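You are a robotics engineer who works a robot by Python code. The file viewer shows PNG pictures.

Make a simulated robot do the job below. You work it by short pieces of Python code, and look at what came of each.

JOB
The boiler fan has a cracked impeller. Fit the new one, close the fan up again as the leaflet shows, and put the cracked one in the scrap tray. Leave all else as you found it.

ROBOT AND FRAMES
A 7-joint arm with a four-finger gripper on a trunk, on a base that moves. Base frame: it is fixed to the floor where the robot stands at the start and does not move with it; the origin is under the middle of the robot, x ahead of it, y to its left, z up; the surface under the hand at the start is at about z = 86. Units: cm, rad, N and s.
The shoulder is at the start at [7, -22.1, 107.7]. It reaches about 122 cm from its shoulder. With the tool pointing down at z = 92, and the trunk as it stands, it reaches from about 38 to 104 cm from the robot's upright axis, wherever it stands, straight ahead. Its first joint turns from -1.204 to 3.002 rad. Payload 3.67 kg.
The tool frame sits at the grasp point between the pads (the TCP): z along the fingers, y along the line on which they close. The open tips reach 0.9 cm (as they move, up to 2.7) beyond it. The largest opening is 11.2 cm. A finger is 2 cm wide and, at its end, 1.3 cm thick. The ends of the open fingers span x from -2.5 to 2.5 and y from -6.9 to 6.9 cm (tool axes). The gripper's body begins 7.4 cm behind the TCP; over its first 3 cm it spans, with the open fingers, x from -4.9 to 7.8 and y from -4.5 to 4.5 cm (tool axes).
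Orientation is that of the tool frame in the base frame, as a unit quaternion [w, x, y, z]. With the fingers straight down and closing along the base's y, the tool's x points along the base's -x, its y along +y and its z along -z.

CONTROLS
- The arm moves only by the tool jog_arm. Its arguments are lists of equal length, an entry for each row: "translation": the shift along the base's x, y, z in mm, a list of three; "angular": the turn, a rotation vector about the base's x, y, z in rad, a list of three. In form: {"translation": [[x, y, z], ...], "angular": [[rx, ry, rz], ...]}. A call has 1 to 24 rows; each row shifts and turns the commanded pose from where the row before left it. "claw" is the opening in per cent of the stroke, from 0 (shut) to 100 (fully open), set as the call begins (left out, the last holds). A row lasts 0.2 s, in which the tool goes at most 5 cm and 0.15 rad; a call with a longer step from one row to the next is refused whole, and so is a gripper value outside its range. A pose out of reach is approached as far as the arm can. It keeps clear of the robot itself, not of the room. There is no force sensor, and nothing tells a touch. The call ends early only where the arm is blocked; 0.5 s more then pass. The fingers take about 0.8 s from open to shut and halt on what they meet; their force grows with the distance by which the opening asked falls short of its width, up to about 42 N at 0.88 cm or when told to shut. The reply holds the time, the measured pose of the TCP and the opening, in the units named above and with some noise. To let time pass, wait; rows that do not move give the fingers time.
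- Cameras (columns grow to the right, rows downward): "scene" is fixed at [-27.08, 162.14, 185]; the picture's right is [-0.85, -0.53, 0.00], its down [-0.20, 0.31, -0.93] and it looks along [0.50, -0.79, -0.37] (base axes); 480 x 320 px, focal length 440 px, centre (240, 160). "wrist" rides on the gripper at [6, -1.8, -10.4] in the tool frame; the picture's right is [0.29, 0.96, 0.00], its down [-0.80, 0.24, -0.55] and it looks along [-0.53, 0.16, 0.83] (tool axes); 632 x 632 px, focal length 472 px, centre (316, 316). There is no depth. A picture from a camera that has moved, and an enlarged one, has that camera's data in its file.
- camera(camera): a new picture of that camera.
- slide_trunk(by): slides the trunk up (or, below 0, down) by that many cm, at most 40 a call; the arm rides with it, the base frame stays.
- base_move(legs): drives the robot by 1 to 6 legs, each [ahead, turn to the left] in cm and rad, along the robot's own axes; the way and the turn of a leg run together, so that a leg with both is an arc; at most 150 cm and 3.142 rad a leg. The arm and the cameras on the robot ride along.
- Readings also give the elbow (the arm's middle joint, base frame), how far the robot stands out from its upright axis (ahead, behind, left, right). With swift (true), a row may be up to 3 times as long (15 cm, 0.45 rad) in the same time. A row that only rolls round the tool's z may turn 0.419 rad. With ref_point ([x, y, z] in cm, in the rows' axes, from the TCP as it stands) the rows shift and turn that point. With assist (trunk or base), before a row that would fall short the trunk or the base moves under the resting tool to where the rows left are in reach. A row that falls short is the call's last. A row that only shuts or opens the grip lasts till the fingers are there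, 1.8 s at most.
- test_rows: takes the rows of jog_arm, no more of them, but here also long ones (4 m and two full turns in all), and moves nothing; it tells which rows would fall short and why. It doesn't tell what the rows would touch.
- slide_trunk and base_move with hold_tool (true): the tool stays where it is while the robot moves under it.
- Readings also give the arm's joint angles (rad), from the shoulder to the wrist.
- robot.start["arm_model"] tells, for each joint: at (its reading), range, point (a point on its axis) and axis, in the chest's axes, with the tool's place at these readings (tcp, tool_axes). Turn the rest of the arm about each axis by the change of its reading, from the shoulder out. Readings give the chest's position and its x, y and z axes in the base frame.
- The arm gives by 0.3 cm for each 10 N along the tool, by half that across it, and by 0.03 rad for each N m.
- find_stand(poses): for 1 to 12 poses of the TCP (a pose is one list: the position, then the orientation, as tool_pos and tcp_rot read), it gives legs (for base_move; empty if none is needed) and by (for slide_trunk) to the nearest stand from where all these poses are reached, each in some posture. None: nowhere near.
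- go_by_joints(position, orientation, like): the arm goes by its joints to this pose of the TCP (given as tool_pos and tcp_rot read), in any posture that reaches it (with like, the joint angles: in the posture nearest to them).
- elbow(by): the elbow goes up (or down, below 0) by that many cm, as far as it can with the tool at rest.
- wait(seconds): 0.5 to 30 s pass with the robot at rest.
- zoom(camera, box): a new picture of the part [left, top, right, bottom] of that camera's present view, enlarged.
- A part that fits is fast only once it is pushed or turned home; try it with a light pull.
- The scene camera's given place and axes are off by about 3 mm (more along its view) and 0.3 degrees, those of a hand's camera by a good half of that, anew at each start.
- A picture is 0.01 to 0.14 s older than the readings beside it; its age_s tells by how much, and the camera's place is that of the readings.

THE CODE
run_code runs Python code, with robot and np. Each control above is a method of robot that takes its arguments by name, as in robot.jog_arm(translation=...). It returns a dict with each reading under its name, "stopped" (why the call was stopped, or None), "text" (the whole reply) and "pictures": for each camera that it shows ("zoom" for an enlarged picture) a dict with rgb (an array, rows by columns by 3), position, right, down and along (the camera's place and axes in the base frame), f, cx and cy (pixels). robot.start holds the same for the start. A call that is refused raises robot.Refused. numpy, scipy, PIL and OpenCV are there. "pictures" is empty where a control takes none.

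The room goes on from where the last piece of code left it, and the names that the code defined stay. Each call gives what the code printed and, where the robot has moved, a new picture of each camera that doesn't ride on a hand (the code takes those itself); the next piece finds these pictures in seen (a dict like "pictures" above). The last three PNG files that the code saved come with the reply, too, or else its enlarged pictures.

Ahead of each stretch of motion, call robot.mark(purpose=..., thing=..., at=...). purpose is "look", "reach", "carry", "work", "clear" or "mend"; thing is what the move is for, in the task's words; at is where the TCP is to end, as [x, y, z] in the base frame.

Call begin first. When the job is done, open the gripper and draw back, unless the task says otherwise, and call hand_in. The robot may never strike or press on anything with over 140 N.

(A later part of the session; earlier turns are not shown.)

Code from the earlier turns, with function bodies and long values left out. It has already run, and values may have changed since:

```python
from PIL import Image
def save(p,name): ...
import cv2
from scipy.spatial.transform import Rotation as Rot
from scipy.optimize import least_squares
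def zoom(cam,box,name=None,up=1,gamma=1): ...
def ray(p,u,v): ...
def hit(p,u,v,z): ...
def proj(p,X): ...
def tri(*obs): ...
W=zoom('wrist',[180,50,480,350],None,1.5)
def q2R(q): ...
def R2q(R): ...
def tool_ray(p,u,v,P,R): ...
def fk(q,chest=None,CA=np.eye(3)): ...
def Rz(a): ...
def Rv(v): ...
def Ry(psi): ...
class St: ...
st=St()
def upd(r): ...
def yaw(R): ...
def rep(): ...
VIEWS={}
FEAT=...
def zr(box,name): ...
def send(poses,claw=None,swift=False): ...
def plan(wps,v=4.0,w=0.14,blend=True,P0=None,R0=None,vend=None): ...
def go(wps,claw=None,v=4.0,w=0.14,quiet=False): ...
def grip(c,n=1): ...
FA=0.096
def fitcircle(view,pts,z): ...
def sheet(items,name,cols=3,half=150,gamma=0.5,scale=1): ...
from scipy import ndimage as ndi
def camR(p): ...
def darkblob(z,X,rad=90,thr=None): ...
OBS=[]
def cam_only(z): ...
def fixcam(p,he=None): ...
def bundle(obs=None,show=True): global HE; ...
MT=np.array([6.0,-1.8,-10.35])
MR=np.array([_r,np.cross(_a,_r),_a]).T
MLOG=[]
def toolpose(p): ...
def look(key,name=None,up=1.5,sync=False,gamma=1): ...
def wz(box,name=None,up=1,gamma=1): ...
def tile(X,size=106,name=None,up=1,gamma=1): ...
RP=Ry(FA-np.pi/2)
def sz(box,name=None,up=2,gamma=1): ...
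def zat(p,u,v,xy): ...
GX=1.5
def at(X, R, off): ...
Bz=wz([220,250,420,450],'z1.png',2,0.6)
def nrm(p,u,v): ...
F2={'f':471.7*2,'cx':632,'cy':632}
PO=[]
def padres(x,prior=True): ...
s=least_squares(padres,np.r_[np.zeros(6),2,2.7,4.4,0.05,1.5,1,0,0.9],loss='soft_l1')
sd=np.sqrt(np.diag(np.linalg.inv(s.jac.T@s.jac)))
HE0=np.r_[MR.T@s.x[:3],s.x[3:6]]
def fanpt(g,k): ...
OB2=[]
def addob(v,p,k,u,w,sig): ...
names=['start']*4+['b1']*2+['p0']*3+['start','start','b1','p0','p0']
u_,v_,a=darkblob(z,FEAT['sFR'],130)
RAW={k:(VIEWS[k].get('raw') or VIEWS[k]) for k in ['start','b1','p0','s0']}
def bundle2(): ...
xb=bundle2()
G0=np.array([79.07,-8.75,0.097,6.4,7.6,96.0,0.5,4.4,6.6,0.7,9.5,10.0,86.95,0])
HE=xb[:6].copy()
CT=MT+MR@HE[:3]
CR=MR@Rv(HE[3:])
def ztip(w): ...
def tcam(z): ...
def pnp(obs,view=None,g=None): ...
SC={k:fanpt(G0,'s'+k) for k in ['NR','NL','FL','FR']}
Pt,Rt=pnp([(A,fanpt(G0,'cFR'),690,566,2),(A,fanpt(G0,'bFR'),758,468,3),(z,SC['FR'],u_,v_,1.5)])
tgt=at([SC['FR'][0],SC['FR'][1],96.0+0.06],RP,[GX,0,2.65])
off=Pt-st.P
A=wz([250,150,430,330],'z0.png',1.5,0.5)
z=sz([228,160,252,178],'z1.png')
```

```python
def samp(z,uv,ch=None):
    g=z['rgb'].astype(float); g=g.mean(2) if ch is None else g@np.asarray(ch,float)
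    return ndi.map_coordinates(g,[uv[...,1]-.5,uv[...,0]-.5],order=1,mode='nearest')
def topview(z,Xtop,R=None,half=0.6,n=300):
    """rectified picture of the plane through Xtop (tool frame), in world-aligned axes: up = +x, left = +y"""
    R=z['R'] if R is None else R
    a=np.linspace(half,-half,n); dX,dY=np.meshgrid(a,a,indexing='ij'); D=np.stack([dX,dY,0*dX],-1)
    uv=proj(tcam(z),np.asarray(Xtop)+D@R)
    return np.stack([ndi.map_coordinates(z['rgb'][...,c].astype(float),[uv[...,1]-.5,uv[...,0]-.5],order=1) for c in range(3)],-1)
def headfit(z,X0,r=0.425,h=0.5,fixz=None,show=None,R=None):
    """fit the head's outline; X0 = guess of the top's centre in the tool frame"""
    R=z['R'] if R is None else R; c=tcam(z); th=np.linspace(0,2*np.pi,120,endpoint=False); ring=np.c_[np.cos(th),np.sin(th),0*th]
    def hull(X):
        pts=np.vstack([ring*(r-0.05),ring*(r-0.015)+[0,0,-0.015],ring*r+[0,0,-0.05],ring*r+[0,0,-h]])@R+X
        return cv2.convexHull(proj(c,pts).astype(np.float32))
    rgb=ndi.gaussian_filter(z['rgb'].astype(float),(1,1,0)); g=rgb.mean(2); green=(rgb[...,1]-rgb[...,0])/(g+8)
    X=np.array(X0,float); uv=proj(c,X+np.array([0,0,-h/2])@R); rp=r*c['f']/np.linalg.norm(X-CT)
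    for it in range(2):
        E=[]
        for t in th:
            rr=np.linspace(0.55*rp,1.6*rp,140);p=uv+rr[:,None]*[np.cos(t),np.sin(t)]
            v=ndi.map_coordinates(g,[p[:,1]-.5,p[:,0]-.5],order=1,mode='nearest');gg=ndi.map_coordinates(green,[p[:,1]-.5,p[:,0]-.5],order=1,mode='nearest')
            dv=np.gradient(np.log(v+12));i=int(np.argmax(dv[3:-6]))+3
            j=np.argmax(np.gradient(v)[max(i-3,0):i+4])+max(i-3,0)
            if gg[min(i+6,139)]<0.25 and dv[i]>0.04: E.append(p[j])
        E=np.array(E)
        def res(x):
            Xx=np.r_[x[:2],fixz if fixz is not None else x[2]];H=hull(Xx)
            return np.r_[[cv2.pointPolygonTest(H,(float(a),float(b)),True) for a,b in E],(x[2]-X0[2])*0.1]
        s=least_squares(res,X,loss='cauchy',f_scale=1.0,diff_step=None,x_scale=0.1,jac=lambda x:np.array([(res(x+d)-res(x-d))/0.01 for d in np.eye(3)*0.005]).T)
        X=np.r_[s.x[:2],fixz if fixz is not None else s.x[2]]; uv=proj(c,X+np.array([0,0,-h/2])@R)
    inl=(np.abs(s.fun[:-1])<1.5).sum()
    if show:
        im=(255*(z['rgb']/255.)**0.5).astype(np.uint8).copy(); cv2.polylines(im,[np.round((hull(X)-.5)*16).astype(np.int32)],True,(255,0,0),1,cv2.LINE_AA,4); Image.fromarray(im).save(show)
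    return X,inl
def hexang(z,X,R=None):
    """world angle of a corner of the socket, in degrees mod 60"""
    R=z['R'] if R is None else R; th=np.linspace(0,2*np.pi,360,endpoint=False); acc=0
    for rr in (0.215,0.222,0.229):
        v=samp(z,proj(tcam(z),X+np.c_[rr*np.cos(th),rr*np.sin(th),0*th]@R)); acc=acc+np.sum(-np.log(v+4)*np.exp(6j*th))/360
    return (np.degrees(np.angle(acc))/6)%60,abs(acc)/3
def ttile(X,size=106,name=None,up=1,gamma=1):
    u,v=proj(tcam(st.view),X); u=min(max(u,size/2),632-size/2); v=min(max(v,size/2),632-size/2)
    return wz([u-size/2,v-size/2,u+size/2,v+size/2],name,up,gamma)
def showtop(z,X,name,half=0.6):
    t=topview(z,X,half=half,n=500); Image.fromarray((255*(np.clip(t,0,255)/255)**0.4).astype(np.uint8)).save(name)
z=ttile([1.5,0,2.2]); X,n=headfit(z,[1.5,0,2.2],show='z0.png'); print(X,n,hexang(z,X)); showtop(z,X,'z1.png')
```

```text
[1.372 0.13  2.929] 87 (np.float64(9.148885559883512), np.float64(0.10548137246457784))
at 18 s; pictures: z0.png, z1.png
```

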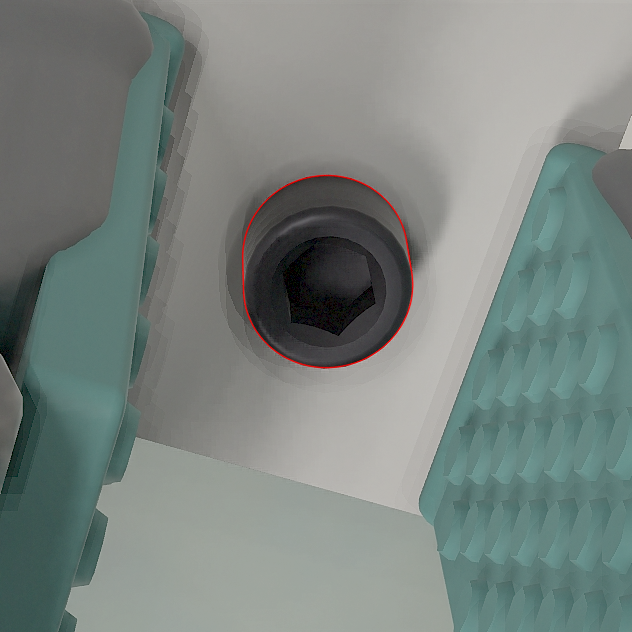

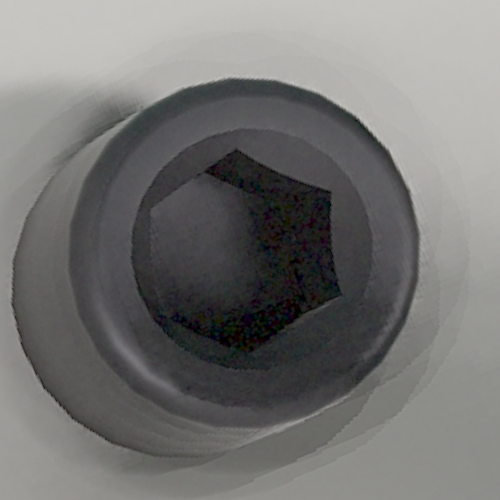

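```python
def fitsize(z,X0,R):
    best=[]
    for r_ in (0.39,0.40,0.41,0.42,0.43):
        for h_ in (0.44,0.47,0.5,0.53):
            X,n=headfit(z,X0,r_,h_,R=R); best.append((r_,h_,round(X[2]-X0[2],2),int(n)))
    return best
vs=list(RAW)
for v,k in [('p0','FL'),('p0','NR'),('start','FR')]:
    i=vs.index(v); P,R=toolpose(RAW[v]); P=P+xb[20+6*i:23+6*i]; R=Rv(xb[23+6*i:26+6*i])@R
    X0=R.T@(fanpt(xb[6:20],'s'+k)+[0,0,0.25]-P); b=fitsize(VIEWS[v]['tiles']['s'+k],X0,R)
    print(v,k,X0,[(a,c,float(d),e) for a,c,d,e in b if abs(d)<0.6])
```

```text
p0 FL [ 6.196  6.332 18.384] [(0.4, 0.47, -0.45, 103), (0.4, 0.5, -0.29, 103), (0.4, 0.53, -0.12, 104), (0.41, 0.44, 0.0, 102), (0.41, 0.47, 0.19, 101), (0.41, 0.5, 0.36, 103), (0.41, 0.53, 0.53, 104)]
p0 NR [-6.623 -6.397 18.416] [(0.4, 0.47, -0.58, 105), (0.4, 0.5, -0.35, 105), (0.4, 0.53, -0.11, 103), (0.41, 0.44, -0.15, 105), (0.41, 0.47, 0.06, 106), (0.41, 0.5, 0.28, 106), (0.41, 0.53, 0.5, 106), (0.42, 0.44, 0.44, 105)]
start FR [-16.832  -1.007  28.13 ] [(0.39, 0.53, -0.33, 116), (0.4, 0.47, -0.33, 116), (0.4, 0.5, 0.08, 116), (0.4, 0.53, 0.46, 116), (0.41, 0.44, 0.05, 115), (0.41, 0.47, 0.47, 116)]
at 18 s; pictures: none, as the robot has not moved
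```

```python
HR=0.404
X,n=headfit(z,[1.5,0,2.2],HR); print(X,n,hexang(z,X))
def turn_poses(axis_pt,ang,step=0.14,dz=0,P0=None,R0=None):
    P0=st.P if P0 is None else P0; R0=st.R if R0 is None else R0
    L=abs(ang)/step; n=int(np.ceil(L+(1 if L>2 else 0))); wt=np.ones(n)
    if n>=3: wt[0]=wt[-1]=0.5
    u=np.cumsum(wt)/wt.sum(); a=np.array([axis_pt[0],axis_pt[1],0.])
    return [(a+Rz(ang*x)@(P0-a)+[0,0,dz*x],Rz(ang*x)@R0) for x in u]
robot.mark(purpose='work',thing='cover screw, far right',at=list(st.P))
grip(0)
V=look('s2'); z=ttile([1.5,0,2.2],106,'z0.png',1.2,0.5)
AX=st.P+st.R@np.array([X[0],0,0])
send(turn_poses(AX,0.5)); rep()
V=look('s3'); z=ttile([1.5,0,2.2],106,'z1.png',1.2,0.5)
showtop(z,np.array([X[0],0,X[2]]),'z2.png')
```

```text
[1.581 0.042 2.333] 92 (np.float64(7.35076623918437), np.float64(0.03362741725345272))
t 18.7 P [ 86.13 -16.15  99.08] err [ 0.059 -0.224  0.443] rot err [ 0.004 -0.001 -0.001] open 0.83 q [ 2.688  0.042  0.166  1.929 -0.154 -0.777  1.71 ] stopped None
true [ 86.232 -15.988  98.909] off cmd [ 0.161 -0.062  0.271] [ 3.5  0.5 -1.5] mrad
t 20.0 P [ 86.89 -15.69  99.12] err [ 0.082 -0.03   0.483] rot err [ 0.002 -0.001 -0.009] open 0.83 q [ 2.655  0.145  0.257  1.911 -0.34  -0.808  1.381] stopped None
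true [ 86.94  -15.71   98.952] off cmd [ 0.132 -0.05   0.314] [ 2.3 -4.3 -8. ] mrad
at 20 s; pictures: scene, z0.png, z1.png, z2.png
```

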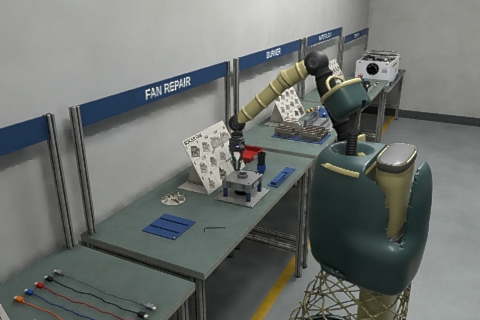

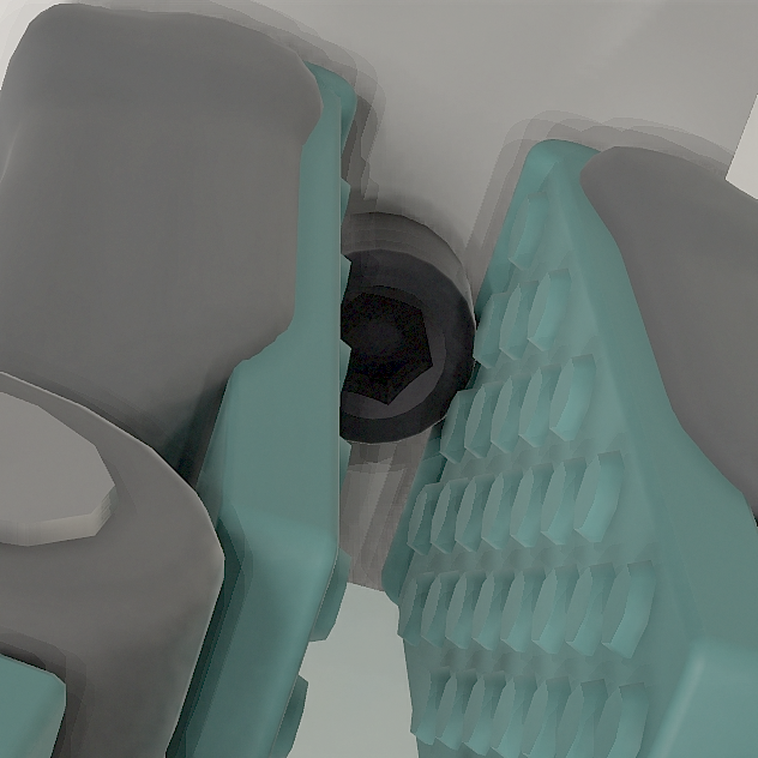

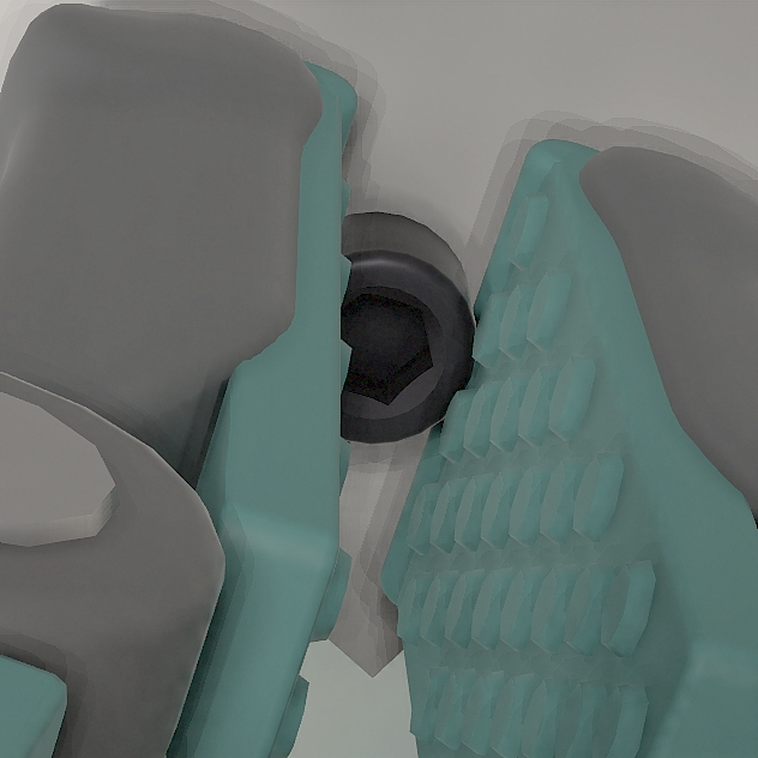

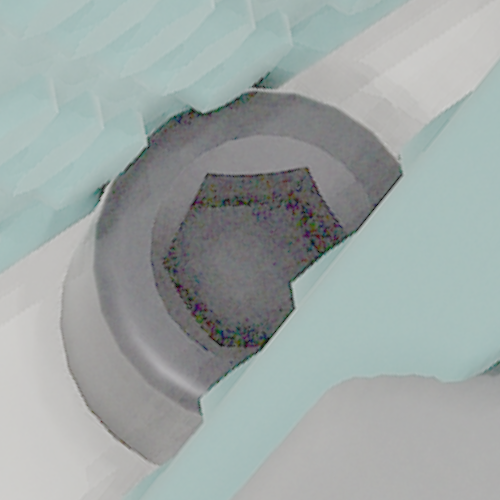

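```python
def rows_of(poses):
    tr=[];an=[];P,R=st.P,st.R
    for Pn,Rn in poses:
        tr.append([float(x) for x in (np.asarray(Pn)-P)*10]); an.append([float(x) for x in Rot.from_matrix(Rn@R.T).as_rotvec()]); P,R=np.asarray(Pn,float),Rn
    return dict(translation=tr,angular=an)
print(st.r['text'])
for ang in (4.0,4.4,4.8):
    print(ang,robot.test_rows(**rows_of(turn_poses(AX,ang,0.25)))['text'])
```

```text
t: 20.0
tool_pos: [86.89, -15.69, 99.12]
tcp_rot: [0.0, 0.472, 0.881, 0.001]
opening: 0.83
joint angles: [2.655, 0.145, 0.257, 1.911, -0.34, -0.808, 1.381]
elbow: [51.82, -29.17, 151.59]
joints allow a turn about the tool's z of: [1.745, -5.061]
trunk travel left (down, up): [-52.5, 31.5]
robot x, y, heading: [17.58, 0.05, -0.003]
stands out: [75.7, 28.0, 30.0, 36.1]
chest position: [17.95, -0.08, 107.84]
chest axes: [[1.0, -0.0069, -0.0002], [0.0069, 1.0, 0.0002], [0.0002, -0.0002, 1.0]]
4.0 every row is in reach
4.4 every row is in reach
4.8 every row is in reach
at 20 s; pictures: scene
```

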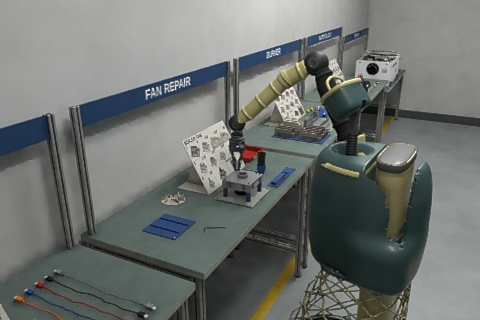

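```python
def turn(axis_pt,ang,step=0.26,dz=0,claw=None,pre=0):
    ps=turn_poses(axis_pt,ang,step,dz); ps=[(st.P,st.R)]*pre+ps
    if len(ps)>24: raise ValueError(len(ps))
    r=send(ps,claw,swift=step>0.149); st.psi+=ang; return r
st.psi=FA-np.pi/2+0.5
turn(AX,4.1,0.24,dz=0.2); rep()
V=look('s4'); z=ttile([1.5,0,2.2],106,'z0.png',1.2,0.5)
grip(16,2)
V=look('s5','z2.png'); z=ttile([1.5,0,2.2]); X,n=headfit(z,[1.5,0,2.2],HR,show='z1.png'); print(X,n,hexang(z,X))
```

```text
t 24.1 P [ 84.42 -14.37  99.08] err [ 0.081 -0.045  0.243] rot err [ 0.004 -0.006  0.   ] open 0.83 q [ 2.262  0.691  0.983  1.97  -1.127 -1.288 -2.073] stopped None
true [ 84.467 -14.418  98.96 ] off cmd [ 0.128 -0.092  0.123] [ 2.1 -6.1  1.4] mrad
t 24.8 P [ 84.21 -14.5   99.02] err [-0.129 -0.175  0.183] rot err [0. 0. 0.] open 1.8 q [ 2.262  0.689  0.981  1.97  -1.122 -1.293 -2.073] stopped None
true [ 84.205 -14.573  98.913] off cmd [-0.134 -0.248  0.076] [-2.3 -0.1  1.3] mrad
[-0.24   0.694  7.806] 54 (np.float64(4.6319119216712625), np.float64(0.047687077321749656))
at 25 s; pictures: scene, z0.png, z2.png, z1.png
```

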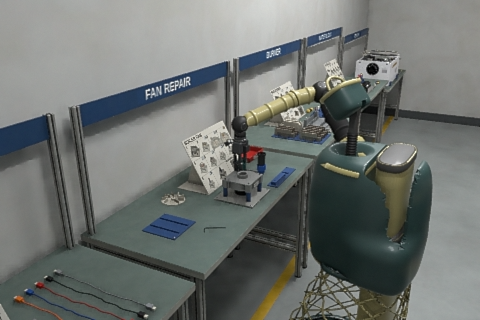

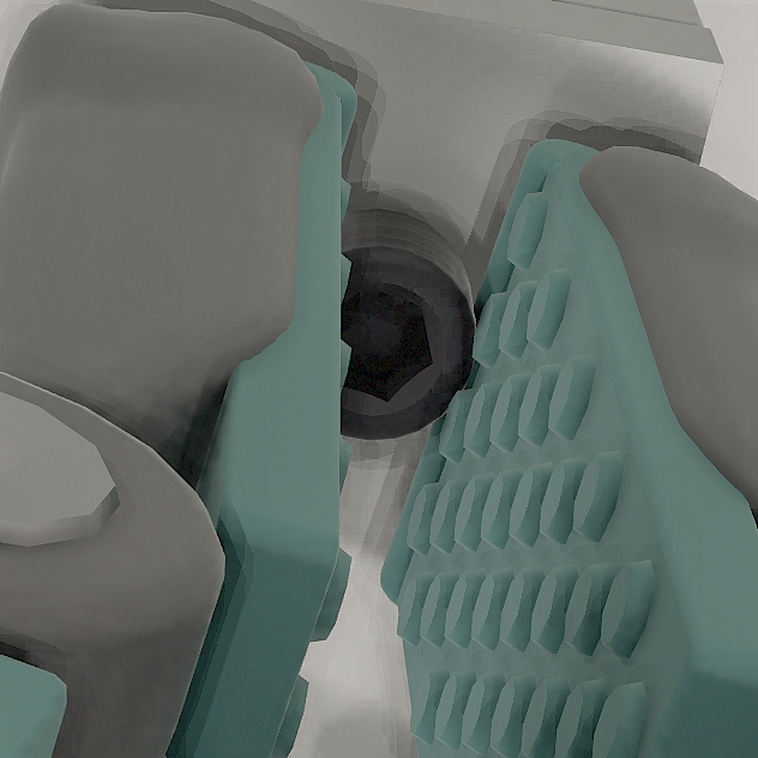

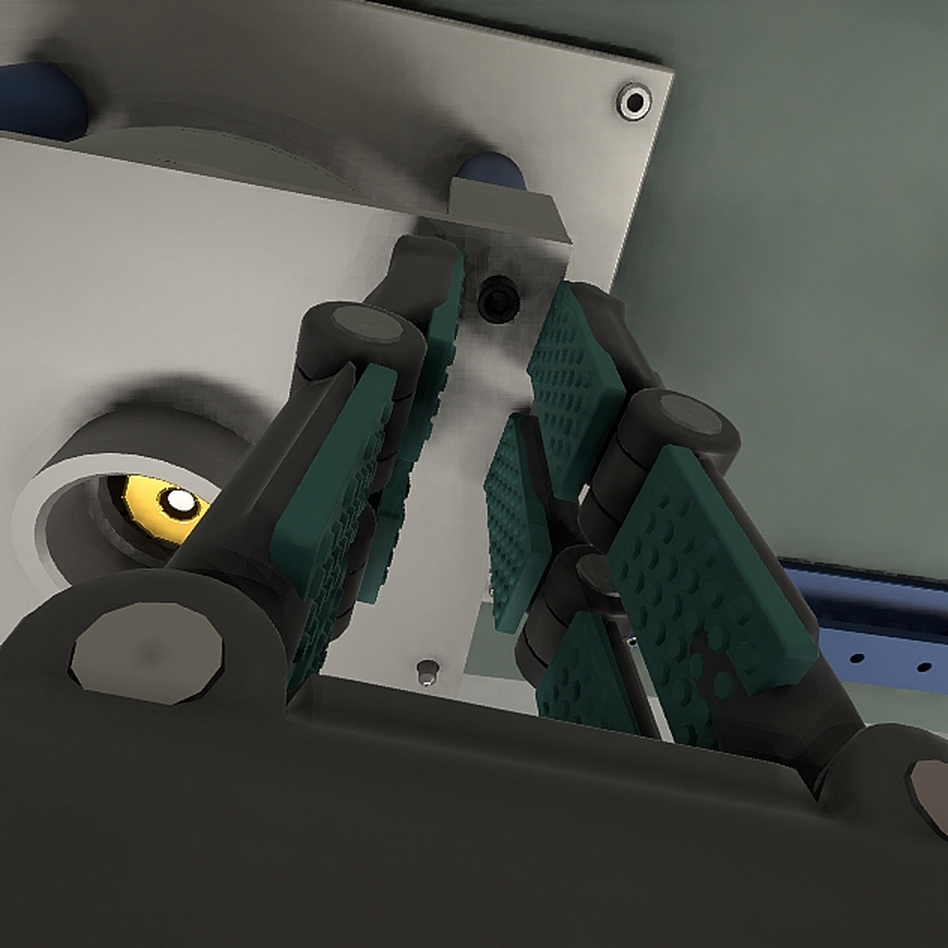

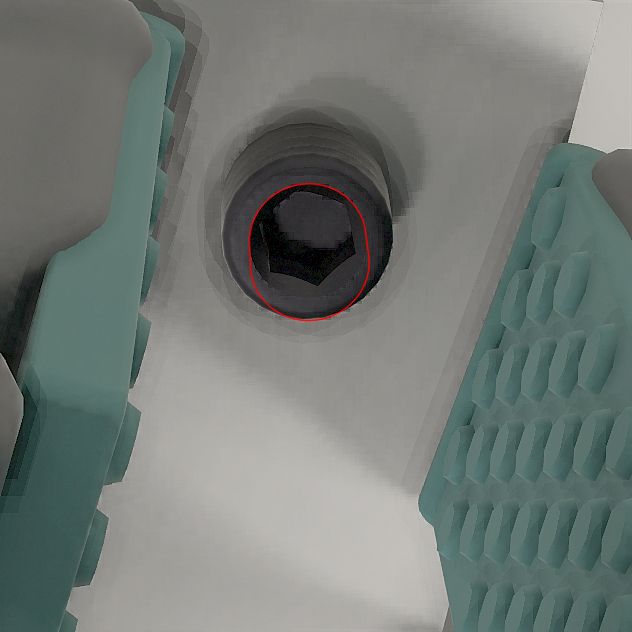

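```python
def findhead(z,X0,r=HR,h=0.5,span=0.5):
    """coarse search for the dark head near X0 (tool frame)"""
    rgb=z['rgb'].astype(float); g=rgb.mean(2); green=(rgb[...,1]-rgb[...,0])/(g+8); lg=np.log(g+10); lg[green>0.25]=np.log(70)
    c=tcam(z); rp=r*c['f']/np.linalg.norm(np.array(X0)-CT); k=int(rp*1.35)
    yy,xx=np.mgrid[-k:k+1,-k:k+1]; rr=np.hypot(xx,yy); ker=(rr<rp)/np.sum(rr<rp)-((rr>rp*1.1)&(rr<rp*1.35))/np.sum((rr>rp*1.1)&(rr<rp*1.35))
    sc=cv2.filter2D(lg,-1,ker); u,v=proj(c,X0); Y,Xg=np.mgrid[:g.shape[0],:g.shape[1]]; sc[np.hypot(Xg-u,Y-v)>rp*span/r*1.3]=9
    v,u=np.unravel_index(np.argmin(sc),sc.shape); X=hit(c,u+.5,v+.5,X0[2]+0.15); X[2]=X0[2]; return X
def headfit(z,X0,r=HR,h=0.5,fixz=None,show=None,R=None,coarse=True):
    R=z['R'] if R is None else R; c=tcam(z); th=np.linspace(0,2*np.pi,120,endpoint=False); ring=np.c_[np.cos(th),np.sin(th),0*th]
    def hull(X):
        pts=np.vstack([ring*(r-0.05),ring*(r-0.015)+[0,0,-0.015],ring*r+[0,0,-0.05],ring*r+[0,0,-h]])@R+X
        return cv2.convexHull(proj(c,pts).astype(np.float32))
    rgb=ndi.gaussian_filter(z['rgb'].astype(float),(1,1,0)); g=rgb.mean(2); green=(rgb[...,1]-rgb[...,0])/(g+8)
    X=findhead(z,X0,r,h) if coarse else np.array(X0,float)
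    for band in (16,8,4):
        H=hull(X)[:,0,:].astype(float); H=np.vstack([H,H[:1]]); sl=np.r_[0,np.cumsum(np.linalg.norm(np.diff(H,axis=0),axis=1))]; t=np.linspace(0,sl[-1],140,endpoint=False)
        Pp=np.c_[np.interp(t,sl,H[:,0]),np.interp(t,sl,H[:,1])]; N=Pp-Pp.mean(0); N/=np.linalg.norm(N,axis=1)[:,None]; E=[]
        for p0,nn in zip(Pp,N):
            rr=np.arange(-band-2,band+6.1,0.25);p=p0+rr[:,None]*nn
            v=ndi.map_coordinates(g,[p[:,1]-.5,p[:,0]-.5],order=1,mode='nearest');gg=ndi.map_coordinates(green,[p[:,1]-.5,p[:,0]-.5],order=1,mode='nearest')
            dv=np.gradient(v)*4;i=int(np.argmax(dv[8:-24]))+8
            if gg[i+16]<0.25 and gg[i]<0.25 and dv[i]>1.5: E.append(p[i])
        E=np.array(E)
        def res(x):
            H=hull(np.r_[x[:2],fixz if fixz is not None else x[2]])
            return np.r_[[cv2.pointPolygonTest(H,(float(a),float(b)),True) for a,b in E],(x[2]-X0[2])*2]
        s=least_squares(res,X,loss='cauchy',f_scale=max(band/6,0.7),x_scale=0.1,jac=lambda x:np.array([(res(x+d)-res(x-d))/0.01 for d in np.eye(3)*0.005]).T)
        X=np.r_[s.x[:2],fixz if fixz is not None else s.x[2]]
    inl=int((np.abs(s.fun[:-1])<1.5).sum())
    if show:
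        im=(255*(z['rgb']/255.)**0.5).astype(np.uint8).copy(); cv2.polylines(im,[np.round((hull(X)-.5)*16).astype(np.int32)],True,(255,0,0),1,cv2.LINE_AA,4); Image.fromarray(im).save(show)
    return X,inl
X,n=headfit(z,[1.5,0,2.2],show='z0.png'); print(X,n,'cmd frame',st.P+st.R@X)
AX=np.array([86.07,-14.35,0])
def goturn(axis,psi1,z1,gx=GX,step=0.26,claw=None,hop=0,pre=0,post=0):
    """turn to yaw psi1 about the axis, blending into the tool offset gx and the height z1"""
    ang=psi1-st.psi; L=abs(ang)/step; n=int(np.ceil(L+(1 if L>2 else 0))); n=max(n,1); wt=np.ones(n)
    if n>=3: wt[0]=wt[-1]=0.5
    u=np.cumsum(wt)/wt.sum(); a=np.array([axis[0],axis[1],0.]); Rstart=st.R; dR=Rot.from_matrix(Ry(st.psi).T@Rstart).as_rotvec()
    e0=st.P-(a-Ry(st.psi)@np.array([gx,0,0])); ps=[]
    for x in u:
        R=Ry(st.psi+ang*x); b=min(1,x*2); e=np.r_[e0[:2]*(1-b),e0[2]+(z1-e0[2])*x+hop*min(1,4*x,4*(1-x))]
        ps.append((a-R@np.array([gx,0,0])+e,R@Rv(dR*(1-b))))
    ps=[(st.P,st.R)]*pre+ps+[ps[-1]]*post
    if len(ps)>24: raise ValueError(len(ps))
    r=send(ps,claw,swift=abs(ang)/max(wt.sum(),1)>0.149)
    st.psi=psi1 if not r['stopped'] else st.psi+ang-((psi1-yaw(st.Rm)+np.pi)%(2*np.pi)-np.pi)
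    return r
goturn(AX,-2.5,98.85,step=0.33,hop=0.15); rep()
V=look('s6','z2.png'); z=ttile([1.5,0,2.2]); X,n=headfit(z,[1.5,0,2.2],show='z1.png'); print(X,n,hexang(z,X),'cmd frame',st.P+st.R@X)
```

```text
[ 1.812 -0.135  2.287] 103 cmd frame [ 86.152 -14.22   96.55 ]
t 29.2 P [ 84.6  -15.44  98.98] err [-0.268 -0.192  0.13 ] rot err [ 0.007 -0.002  0.001] open 1.8 q [ 2.73  -0.169  0.019  1.965  0.222 -0.766  2.419] stopped None
true [ 84.682 -15.377  98.876] off cmd [-0.187 -0.13   0.026] [ 6.9 -2.6 -1.1] mrad
[ 1.685 -0.063  2.26 ] 108 (np.float64(3.9435211173573532), np.float64(0.007523379087957535)) cmd frame [ 86.181 -14.189  96.59 ]
at 29 s; pictures: scene, z0.png, z2.png, z1.png
```

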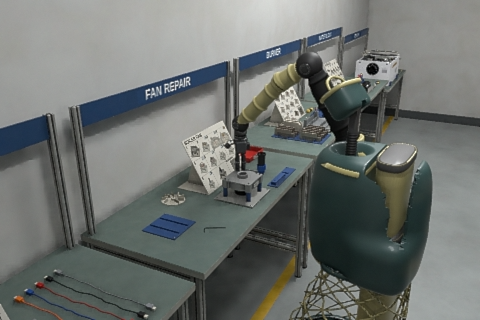

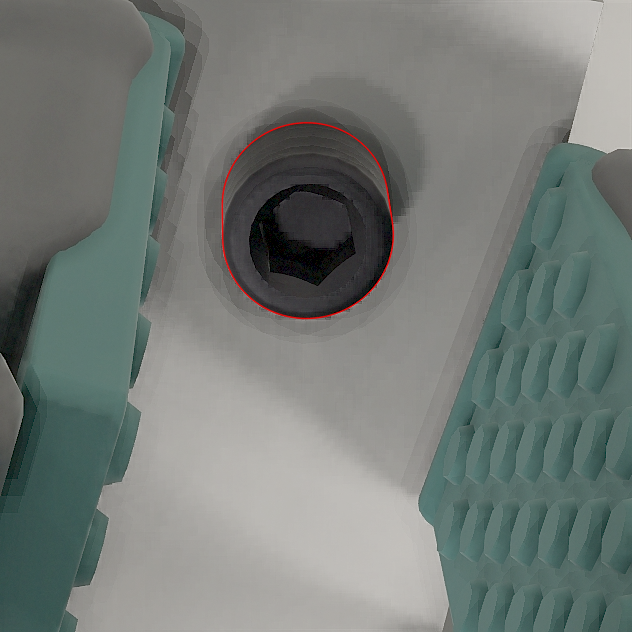

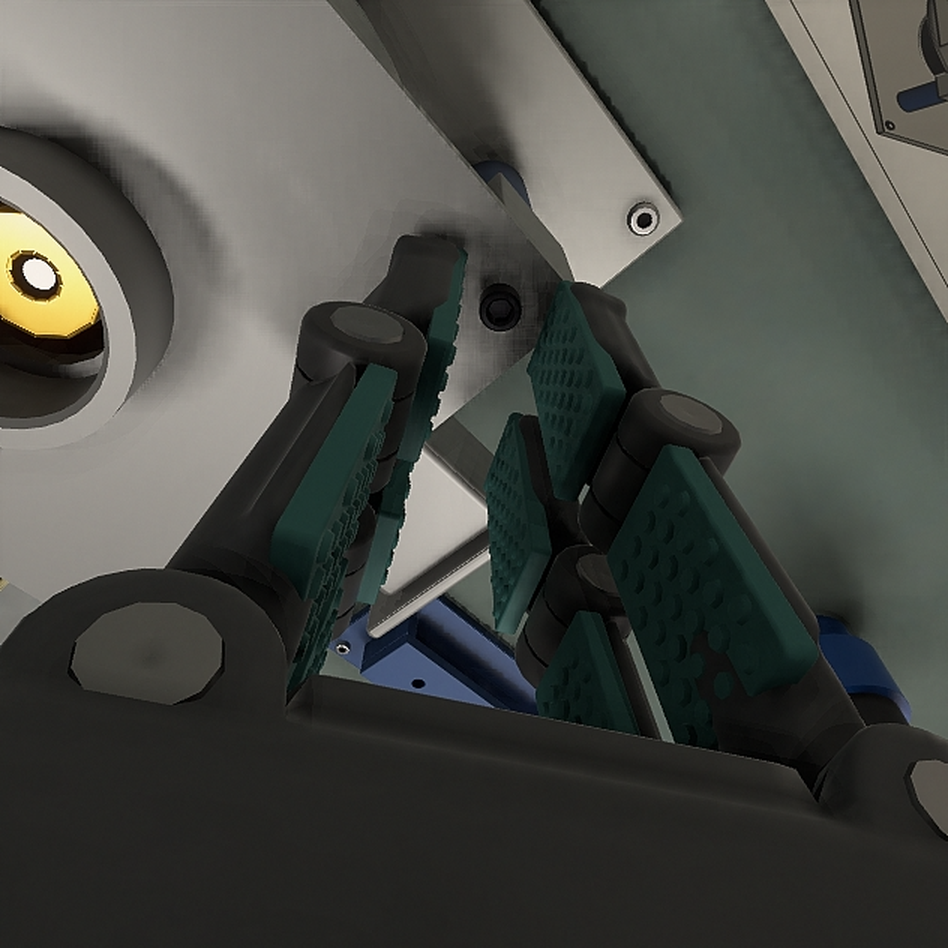

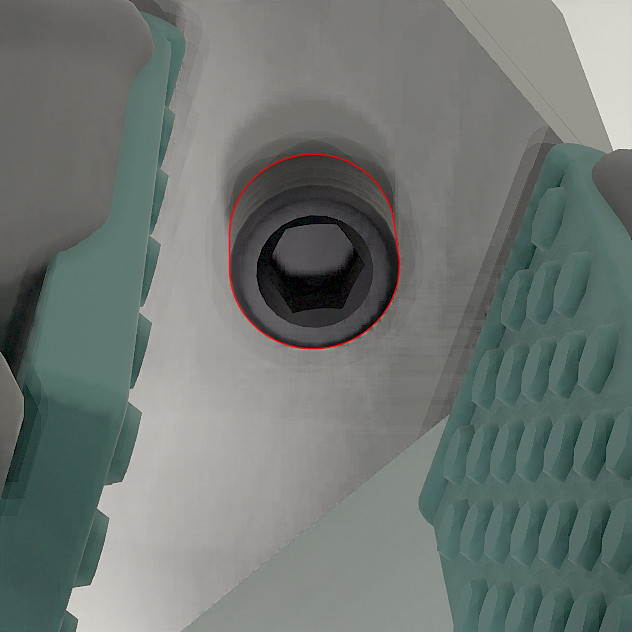

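```python
AX=np.array([86.14,-14.24,0])
def meas(key='m',show=None,X0=(1.5,0,2.25),quiet=False):
    import io,contextlib
    with contextlib.redirect_stdout(io.StringIO()): look(key)
    z=ttile(list(X0)); X,n=headfit(z,list(X0),show=show); Wd=st.P+st.R@X
    if not quiet: print('head in tool',X,n,'cmd frame',Wd,'z by reading',round((st.Pt+st.Rt@X)[2],2),'t',st.t)
    st.zt=z; return X,Wd,n
def shut(): return send([(st.P,st.R)],0)
zc=st.P[2]; turns=4.6/2/np.pi
for i in range(2):
    shut(); print('open',st.open)
    goturn(AX,3.1,zc+0.12,step=0.26); turns+=5.6/2/np.pi; print('end',st.Pm-st.P,st.open,st.q)
    zc+=0.07
    goturn(AX,-2.5,zc,step=0.3,claw=16,pre=2,hop=0.1)
    print('turns',round(turns,2)); meas(show=f'z{i}.png')
```

```text
open 0.72
end [-0.181 -0.152  0.19 ] 0.72 [ 2.246  0.693  0.997  1.963 -1.127 -1.302 -2.053]
turns 1.62
head in tool [ 1.701 -0.181  1.974] 61 cmd frame [ 86.192 -13.975  96.946] z by reading 97.15 t 40.1
open 0.81
end [-0.231 -0.212  0.28 ] 0.71 [ 2.25   0.691  0.998  1.96  -1.122 -1.306 -2.049]
turns 2.51
head in tool [ 1.522 -0.243  1.977] 55 cmd frame [ 86.012 -14.032  97.013] z by reading 97.41 t 51.0
at 51 s; pictures: scene, z0.png, z1.png
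```

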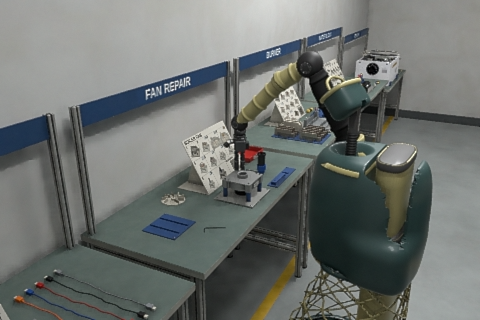

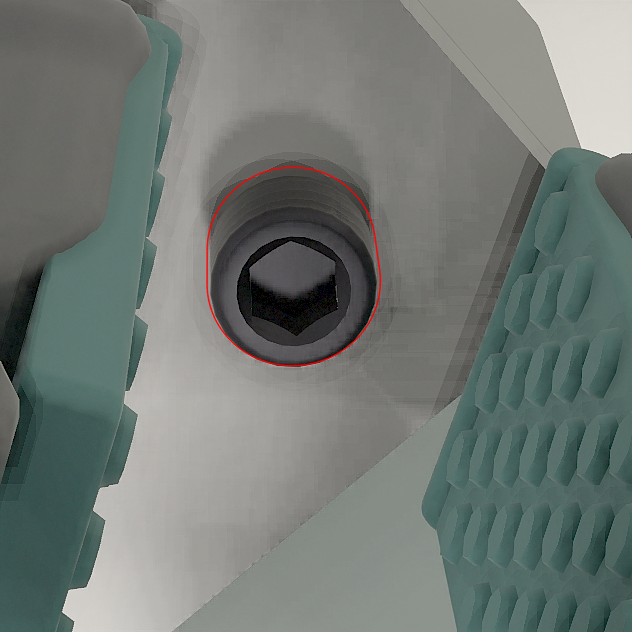

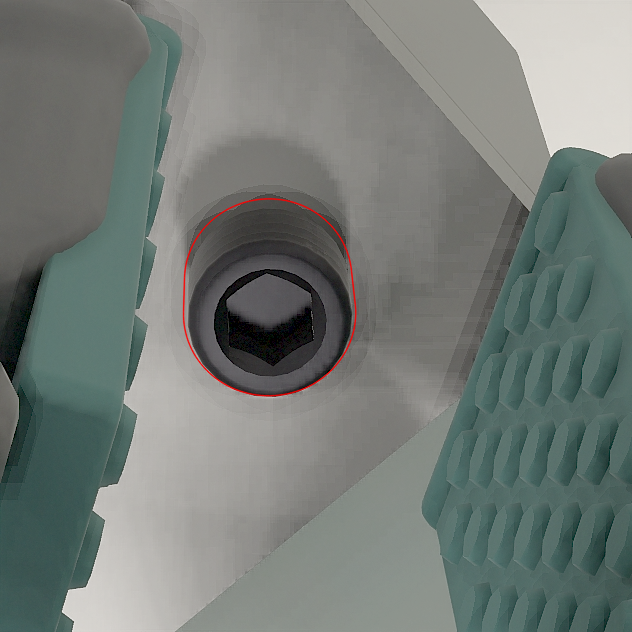

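```python
z=sz([226,158,250,176],'z0.png',2,0.7)
z=ttile([1.5,-0.2,2.2],70,'z1.png',1.5,0.5)
print(st.r['text'])
```

```text
t: 51.0
tool_pos: [84.97, -15.34, 99.49]
tcp_rot: [0.0, 0.95, 0.313, 0.001]
opening: 1.84
joint angles: [2.73, -0.148, 0.037, 1.953, 0.178, -0.771, 2.464]
elbow: [48.81, -14.6, 153.36]
joints allow a turn about the tool's z of: [0.349, -6.283]
trunk travel left (down, up): [-52.5, 31.5]
robot x, y, heading: [17.59, 0.05, -0.003]
stands out: [73.1, 28.0, 30.0, 30.0]
chest position: [17.98, -0.13, 107.58]
chest axes: [[1.0, -0.007, -0.0003], [0.007, 1.0, 0.0004], [0.0003, -0.0004, 1.0]]
at 51 s; pictures: z0.png, z1.png
```

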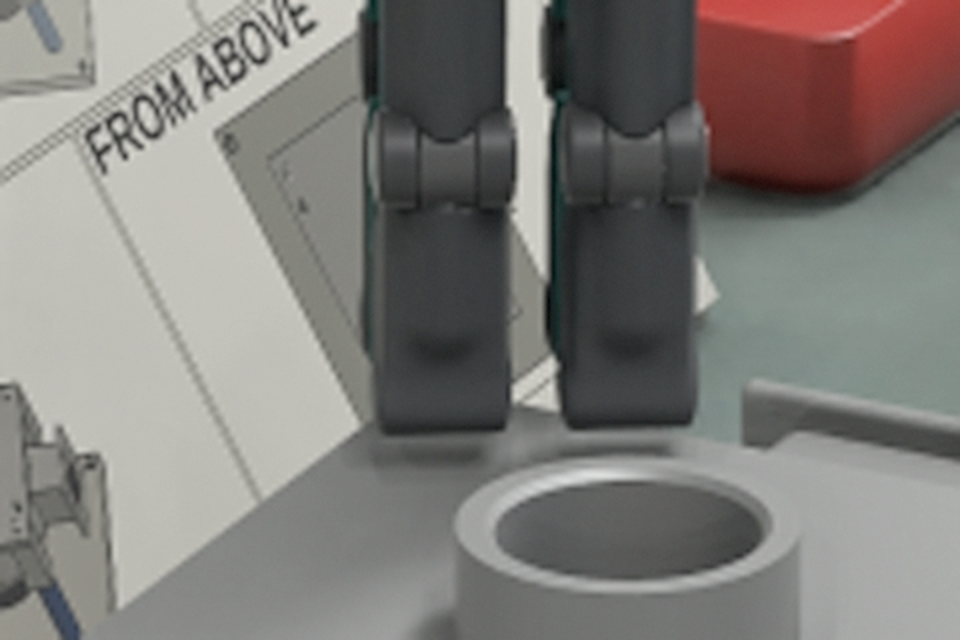

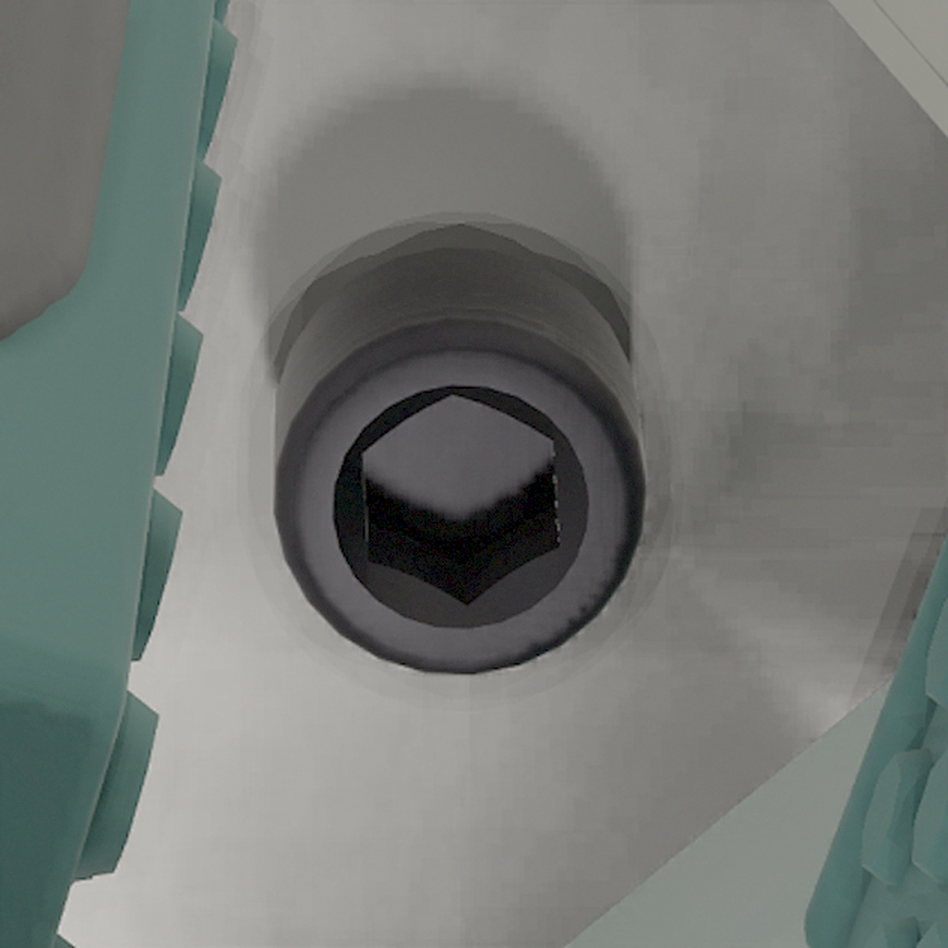

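```python
FC=np.array([79.07,-8.75,0]); FR_=Rz(0.097)
def F(L): return np.asarray(L,float)@FR_.T+FC
def handmask(view,extra=0.25):
    m=np.zeros((632,632),np.uint8); c=tcam(view); w=view['open']; zt=ztip(max(w,0))
    def box(pts):
        uv=proj(c,np.array(pts)); cv2.fillConvexPoly(m,cv2.convexHull(np.clip(uv,-3000,3000).astype(np.int32)),1)
    for s_ in (-1,1):
        for xc in (-1.5,1.5):
            xs=(xc-1-extra,xc+1+extra); y0=w/2-extra
            box([[x,s_*y,z] for x in xs for y,z in [(y0,zt+extra),(y0+1.35+2*extra,zt+extra),(y0,zt-4.4),(y0+1.9+2*extra,zt-4.0),(y0+0.3,zt-5.6),(y0+1.9+2*extra,zt-5.4)]])
            box([[x,s_*y,z] for x in xs for y,z in [(y0,zt-5),(y0+1.9+2*extra,zt-5),(1.2,-7.6),(3.6,-7.6)]])
    cv2.fillPoly(m,[np.array([[0,410],[50,378],[120,375],[175,400],[195,443],[520,500],[560,478],[632,478],[632,632],[0,632]])],1)
    return m
def seg(a,b,n=40):
    a=np.array(a,float);b=np.array(b,float);t=np.linspace(0.03,0.97,n)[:,None];return a+(b-a)*t,np.tile((b-a)/np.linalg.norm(b-a),(n,1))
def circ(c,r,n=60):
    t=np.linspace(0,2*np.pi,n,endpoint=False);return np.array(c)+np.c_[r*np.cos(t),r*np.sin(t),0*t],np.c_[-np.sin(t),np.cos(t),0*t]
def rect(hx,hy,z,c=(0,0),n=40):
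    K=[(c[0]-hx,c[1]-hy,z),(c[0]+hx,c[1]-hy,z),(c[0]+hx,c[1]+hy,z),(c[0]-hx,c[1]+hy,z)];return [seg(K[i],K[(i+1)%4],n) for i in range(4)]
GP=dict(zc=96.0,bx=10.4,by=10.9,bz=86.8,cr=2.6,cz=97.85)
def fanmodel(gp=GP,cover=True):
    E=rect(gp['bx'],gp['by'],gp['bz'],n=50)
    if cover: E+=rect(7.6,7.6,gp['zc'])+[circ([0,0,gp['cz']],gp['cr'],80)]
    return F(np.vstack([e[0] for e in E])),np.vstack([e[1] for e in E])@FR_.T,np.concatenate([[i]*len(e[0]) for i,e in enumerate(E)])
def fanvis(X,cam):
    """False where the fan's body hides the point"""
    L=(X-FC)@FR_; c=(cam-FC)@FR_; ok=np.ones(len(X),bool)
    for zz,hx,hy0,hy1 in [(96.0,7.8,-7.8,7.8),(92.6,7.8,-7.8,7.8),(95.5,3.2,-12.6,0),(91.5,3.2,-12.6,0),(89,7.6,-7.6,7.6)]:
        t=(zz-L[:,2])/(c[2]-L[:,2]); Q=L+(c-L)*t[:,None]; ok&=~((t>0.02)&(abs(Q[:,0])<hx)&(Q[:,1]>hy0)&(Q[:,1]<hy1))
    t=(97.9-L[:,2])/(c[2]-L[:,2]); Q=L+(c-L)*t[:,None]; ok&=~((t>0.02)&(np.hypot(Q[:,0],Q[:,1])<2.9))
    return ok
def edgepts(view,X,T,P,R,band,mask,vis=None):
    c=tcam(view); Xt=(X-P)@R; dep=(Xt-CT)@CR[:,2]; uv=proj(c,Xt); tv=proj(c,Xt+0.05*T@R)-uv; tv/=np.linalg.norm(tv,axis=1)[:,None]+1e-9; nv=np.c_[-tv[:,1],tv[:,0]]
    H,Wd=view['rgb'].shape[:2]; ok=(dep>3)&(uv>band+3).all(1)&(uv[:,0]<Wd-band-3)&(uv[:,1]<H-band-3)
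    if vis is not None: ok&=vis(X,P+R@CT)
    idx=np.where(ok)[0]
    if mask is not None: idx=idx[mask[uv[idx,1].astype(int),uv[idx,0].astype(int)]==0]
    if '_g' not in view: view['_g']=[ndi.gaussian_filter(view['rgb'][...,k].astype(float),0.7) for k in range(3)]
    rr=np.arange(-band-1,band+1.01,0.25); out=[]
    for i in idx:
        p=uv[i]+rr[:,None,None]*nv[i]+np.array([-1.5,0,1.5])[None,:,None]*tv[i]
        v=np.array([ndi.map_coordinates(g,[p[...,1]-.5,p[...,0]-.5],order=1,mode='nearest').mean(1) for g in view['_g']])
        d=np.linalg.norm(v[:,4:]-v[:,:-4],axis=0)/np.sqrt(3); r2=rr[2:-2]; sc=d*np.exp(-0.5*(r2/(band*0.8))**2); j=int(np.argmax(sc))
        if d[j]<2.5 or j<2 or j>len(d)-3: continue
        while 1<j<len(d)-2 and max(d[j-1],d[j+1])>d[j]: j+=1 if d[j+1]>d[j-1] else -1
        lo,hi=max(j-3,0),min(j+4,len(d)); ww=np.maximum(d[lo:hi]-0.6*d[j],0); out.append((i,uv[i]+nv[i]*(ww@r2[lo:hi])/ww.sum(),nv[i]))
    return np.array([o[0] for o in out],int),np.array([o[1] for o in out]).reshape(-1,2),np.array([o[2] for o in out]).reshape(-1,2)
def locate(view=None,model=None,vis=fanvis,show=None,P0=None,bands=(9,5,2.5,1.5),quiet=False,mask=None):
    view=view or st.view; X,T,ids=model or fanmodel(); mask=handmask(view) if mask is None else mask; c=tcam(view); d=np.zeros(6)
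    if P0 is not None: d[:3]=P0-view['P']
    for band in bands:
        i,e,n=edgepts(view,X,T,view['P']+d[:3],Rv(d[3:])@view['R'],band,mask,vis)
        def res(d): return np.r_[((proj(c,(X[i]-view['P']-d[:3])@(Rv(d[3:])@view['R']))-e)*n).sum(1)]
        wgt=np.ones(len(i))
        for it in range(6):
            s=least_squares(lambda d:np.r_[res(d)*wgt/0.8,d/[.25,.25,.25,.0015,.0015,.0015]],d,x_scale=[.1,.1,.1,.002,.002,.002]); d=s.x; wgt=1/np.sqrt(1+(res(d)/max(band/4,0.5))**2)
    sd=np.sqrt(np.diag(np.linalg.inv(s.jac.T@s.jac))); P=view['P']+d[:3];R=Rv(d[3:])@view['R']; rs=res(d)
    if not quiet: print('loc',P,'sd',sd[:3],'vs read',d[:3],np.round(d[3:]*1000,1),'n',len(i),'inl',int((abs(rs)<0.7).sum()))
    view['Pl'],view['Rl']=P,R; view['fit']=(i,e,n,rs)
    if show:
        im=cv2.resize(view['rgb'],None,fx=2,fy=2,interpolation=cv2.INTER_CUBIC); uv=proj(c,(X[i]-P)@R)
        for (a,b),r_ in zip(uv,rs): cv2.circle(im,(int(a*32-8),int(b*32-8)),28,(255,0,0) if abs(r_)<0.7 else (255,255,0),-1,cv2.LINE_AA,4)
        cs,_=cv2.findContours(cv2.resize(mask,None,fx=2,fy=2),cv2.RETR_LIST,cv2.CHAIN_APPROX_SIMPLE); cv2.drawContours(im,cs,-1,(0,120,255),1)
        Image.fromarray(im).save(show)
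    return P,R
for k in ['start','b1','p0']:
    VIEWS[k]['P'],VIEWS[k]['R']=toolpose(RAW[k])
he=lambda p:fixcam(p)
print('base corners',[(hit(he(W),u,v,86.8)-FC)@FR_ for u,v in [(194,56),(906,212),(131,686)]])
locate(VIEWS['s6'],show='z0.png'); locate(VIEWS['m'],show='z1.png'); print(st.P)
```

```text
base corners [array([-10.427, -10.794,  86.8  ]), array([-10.412,  10.945,  86.8  ]), array([ 10.433, -10.844,  86.8  ])]
loc [ 84.693 -15.522  98.912] sd [0.011 0.011 0.019] vs read [ 0.011 -0.144  0.036] [-1.3  0.2 -0.8] n 67 inl 49
loc [ 85.13  -15.315  99.408] sd [0.012 0.012 0.025] vs read [-0.001  0.1    0.035] [-0.8  3.3 -1.5] n 69 inl 43
[ 84.938 -15.138  98.99 ]
at 51 s; pictures: z0.png, z1.png
```

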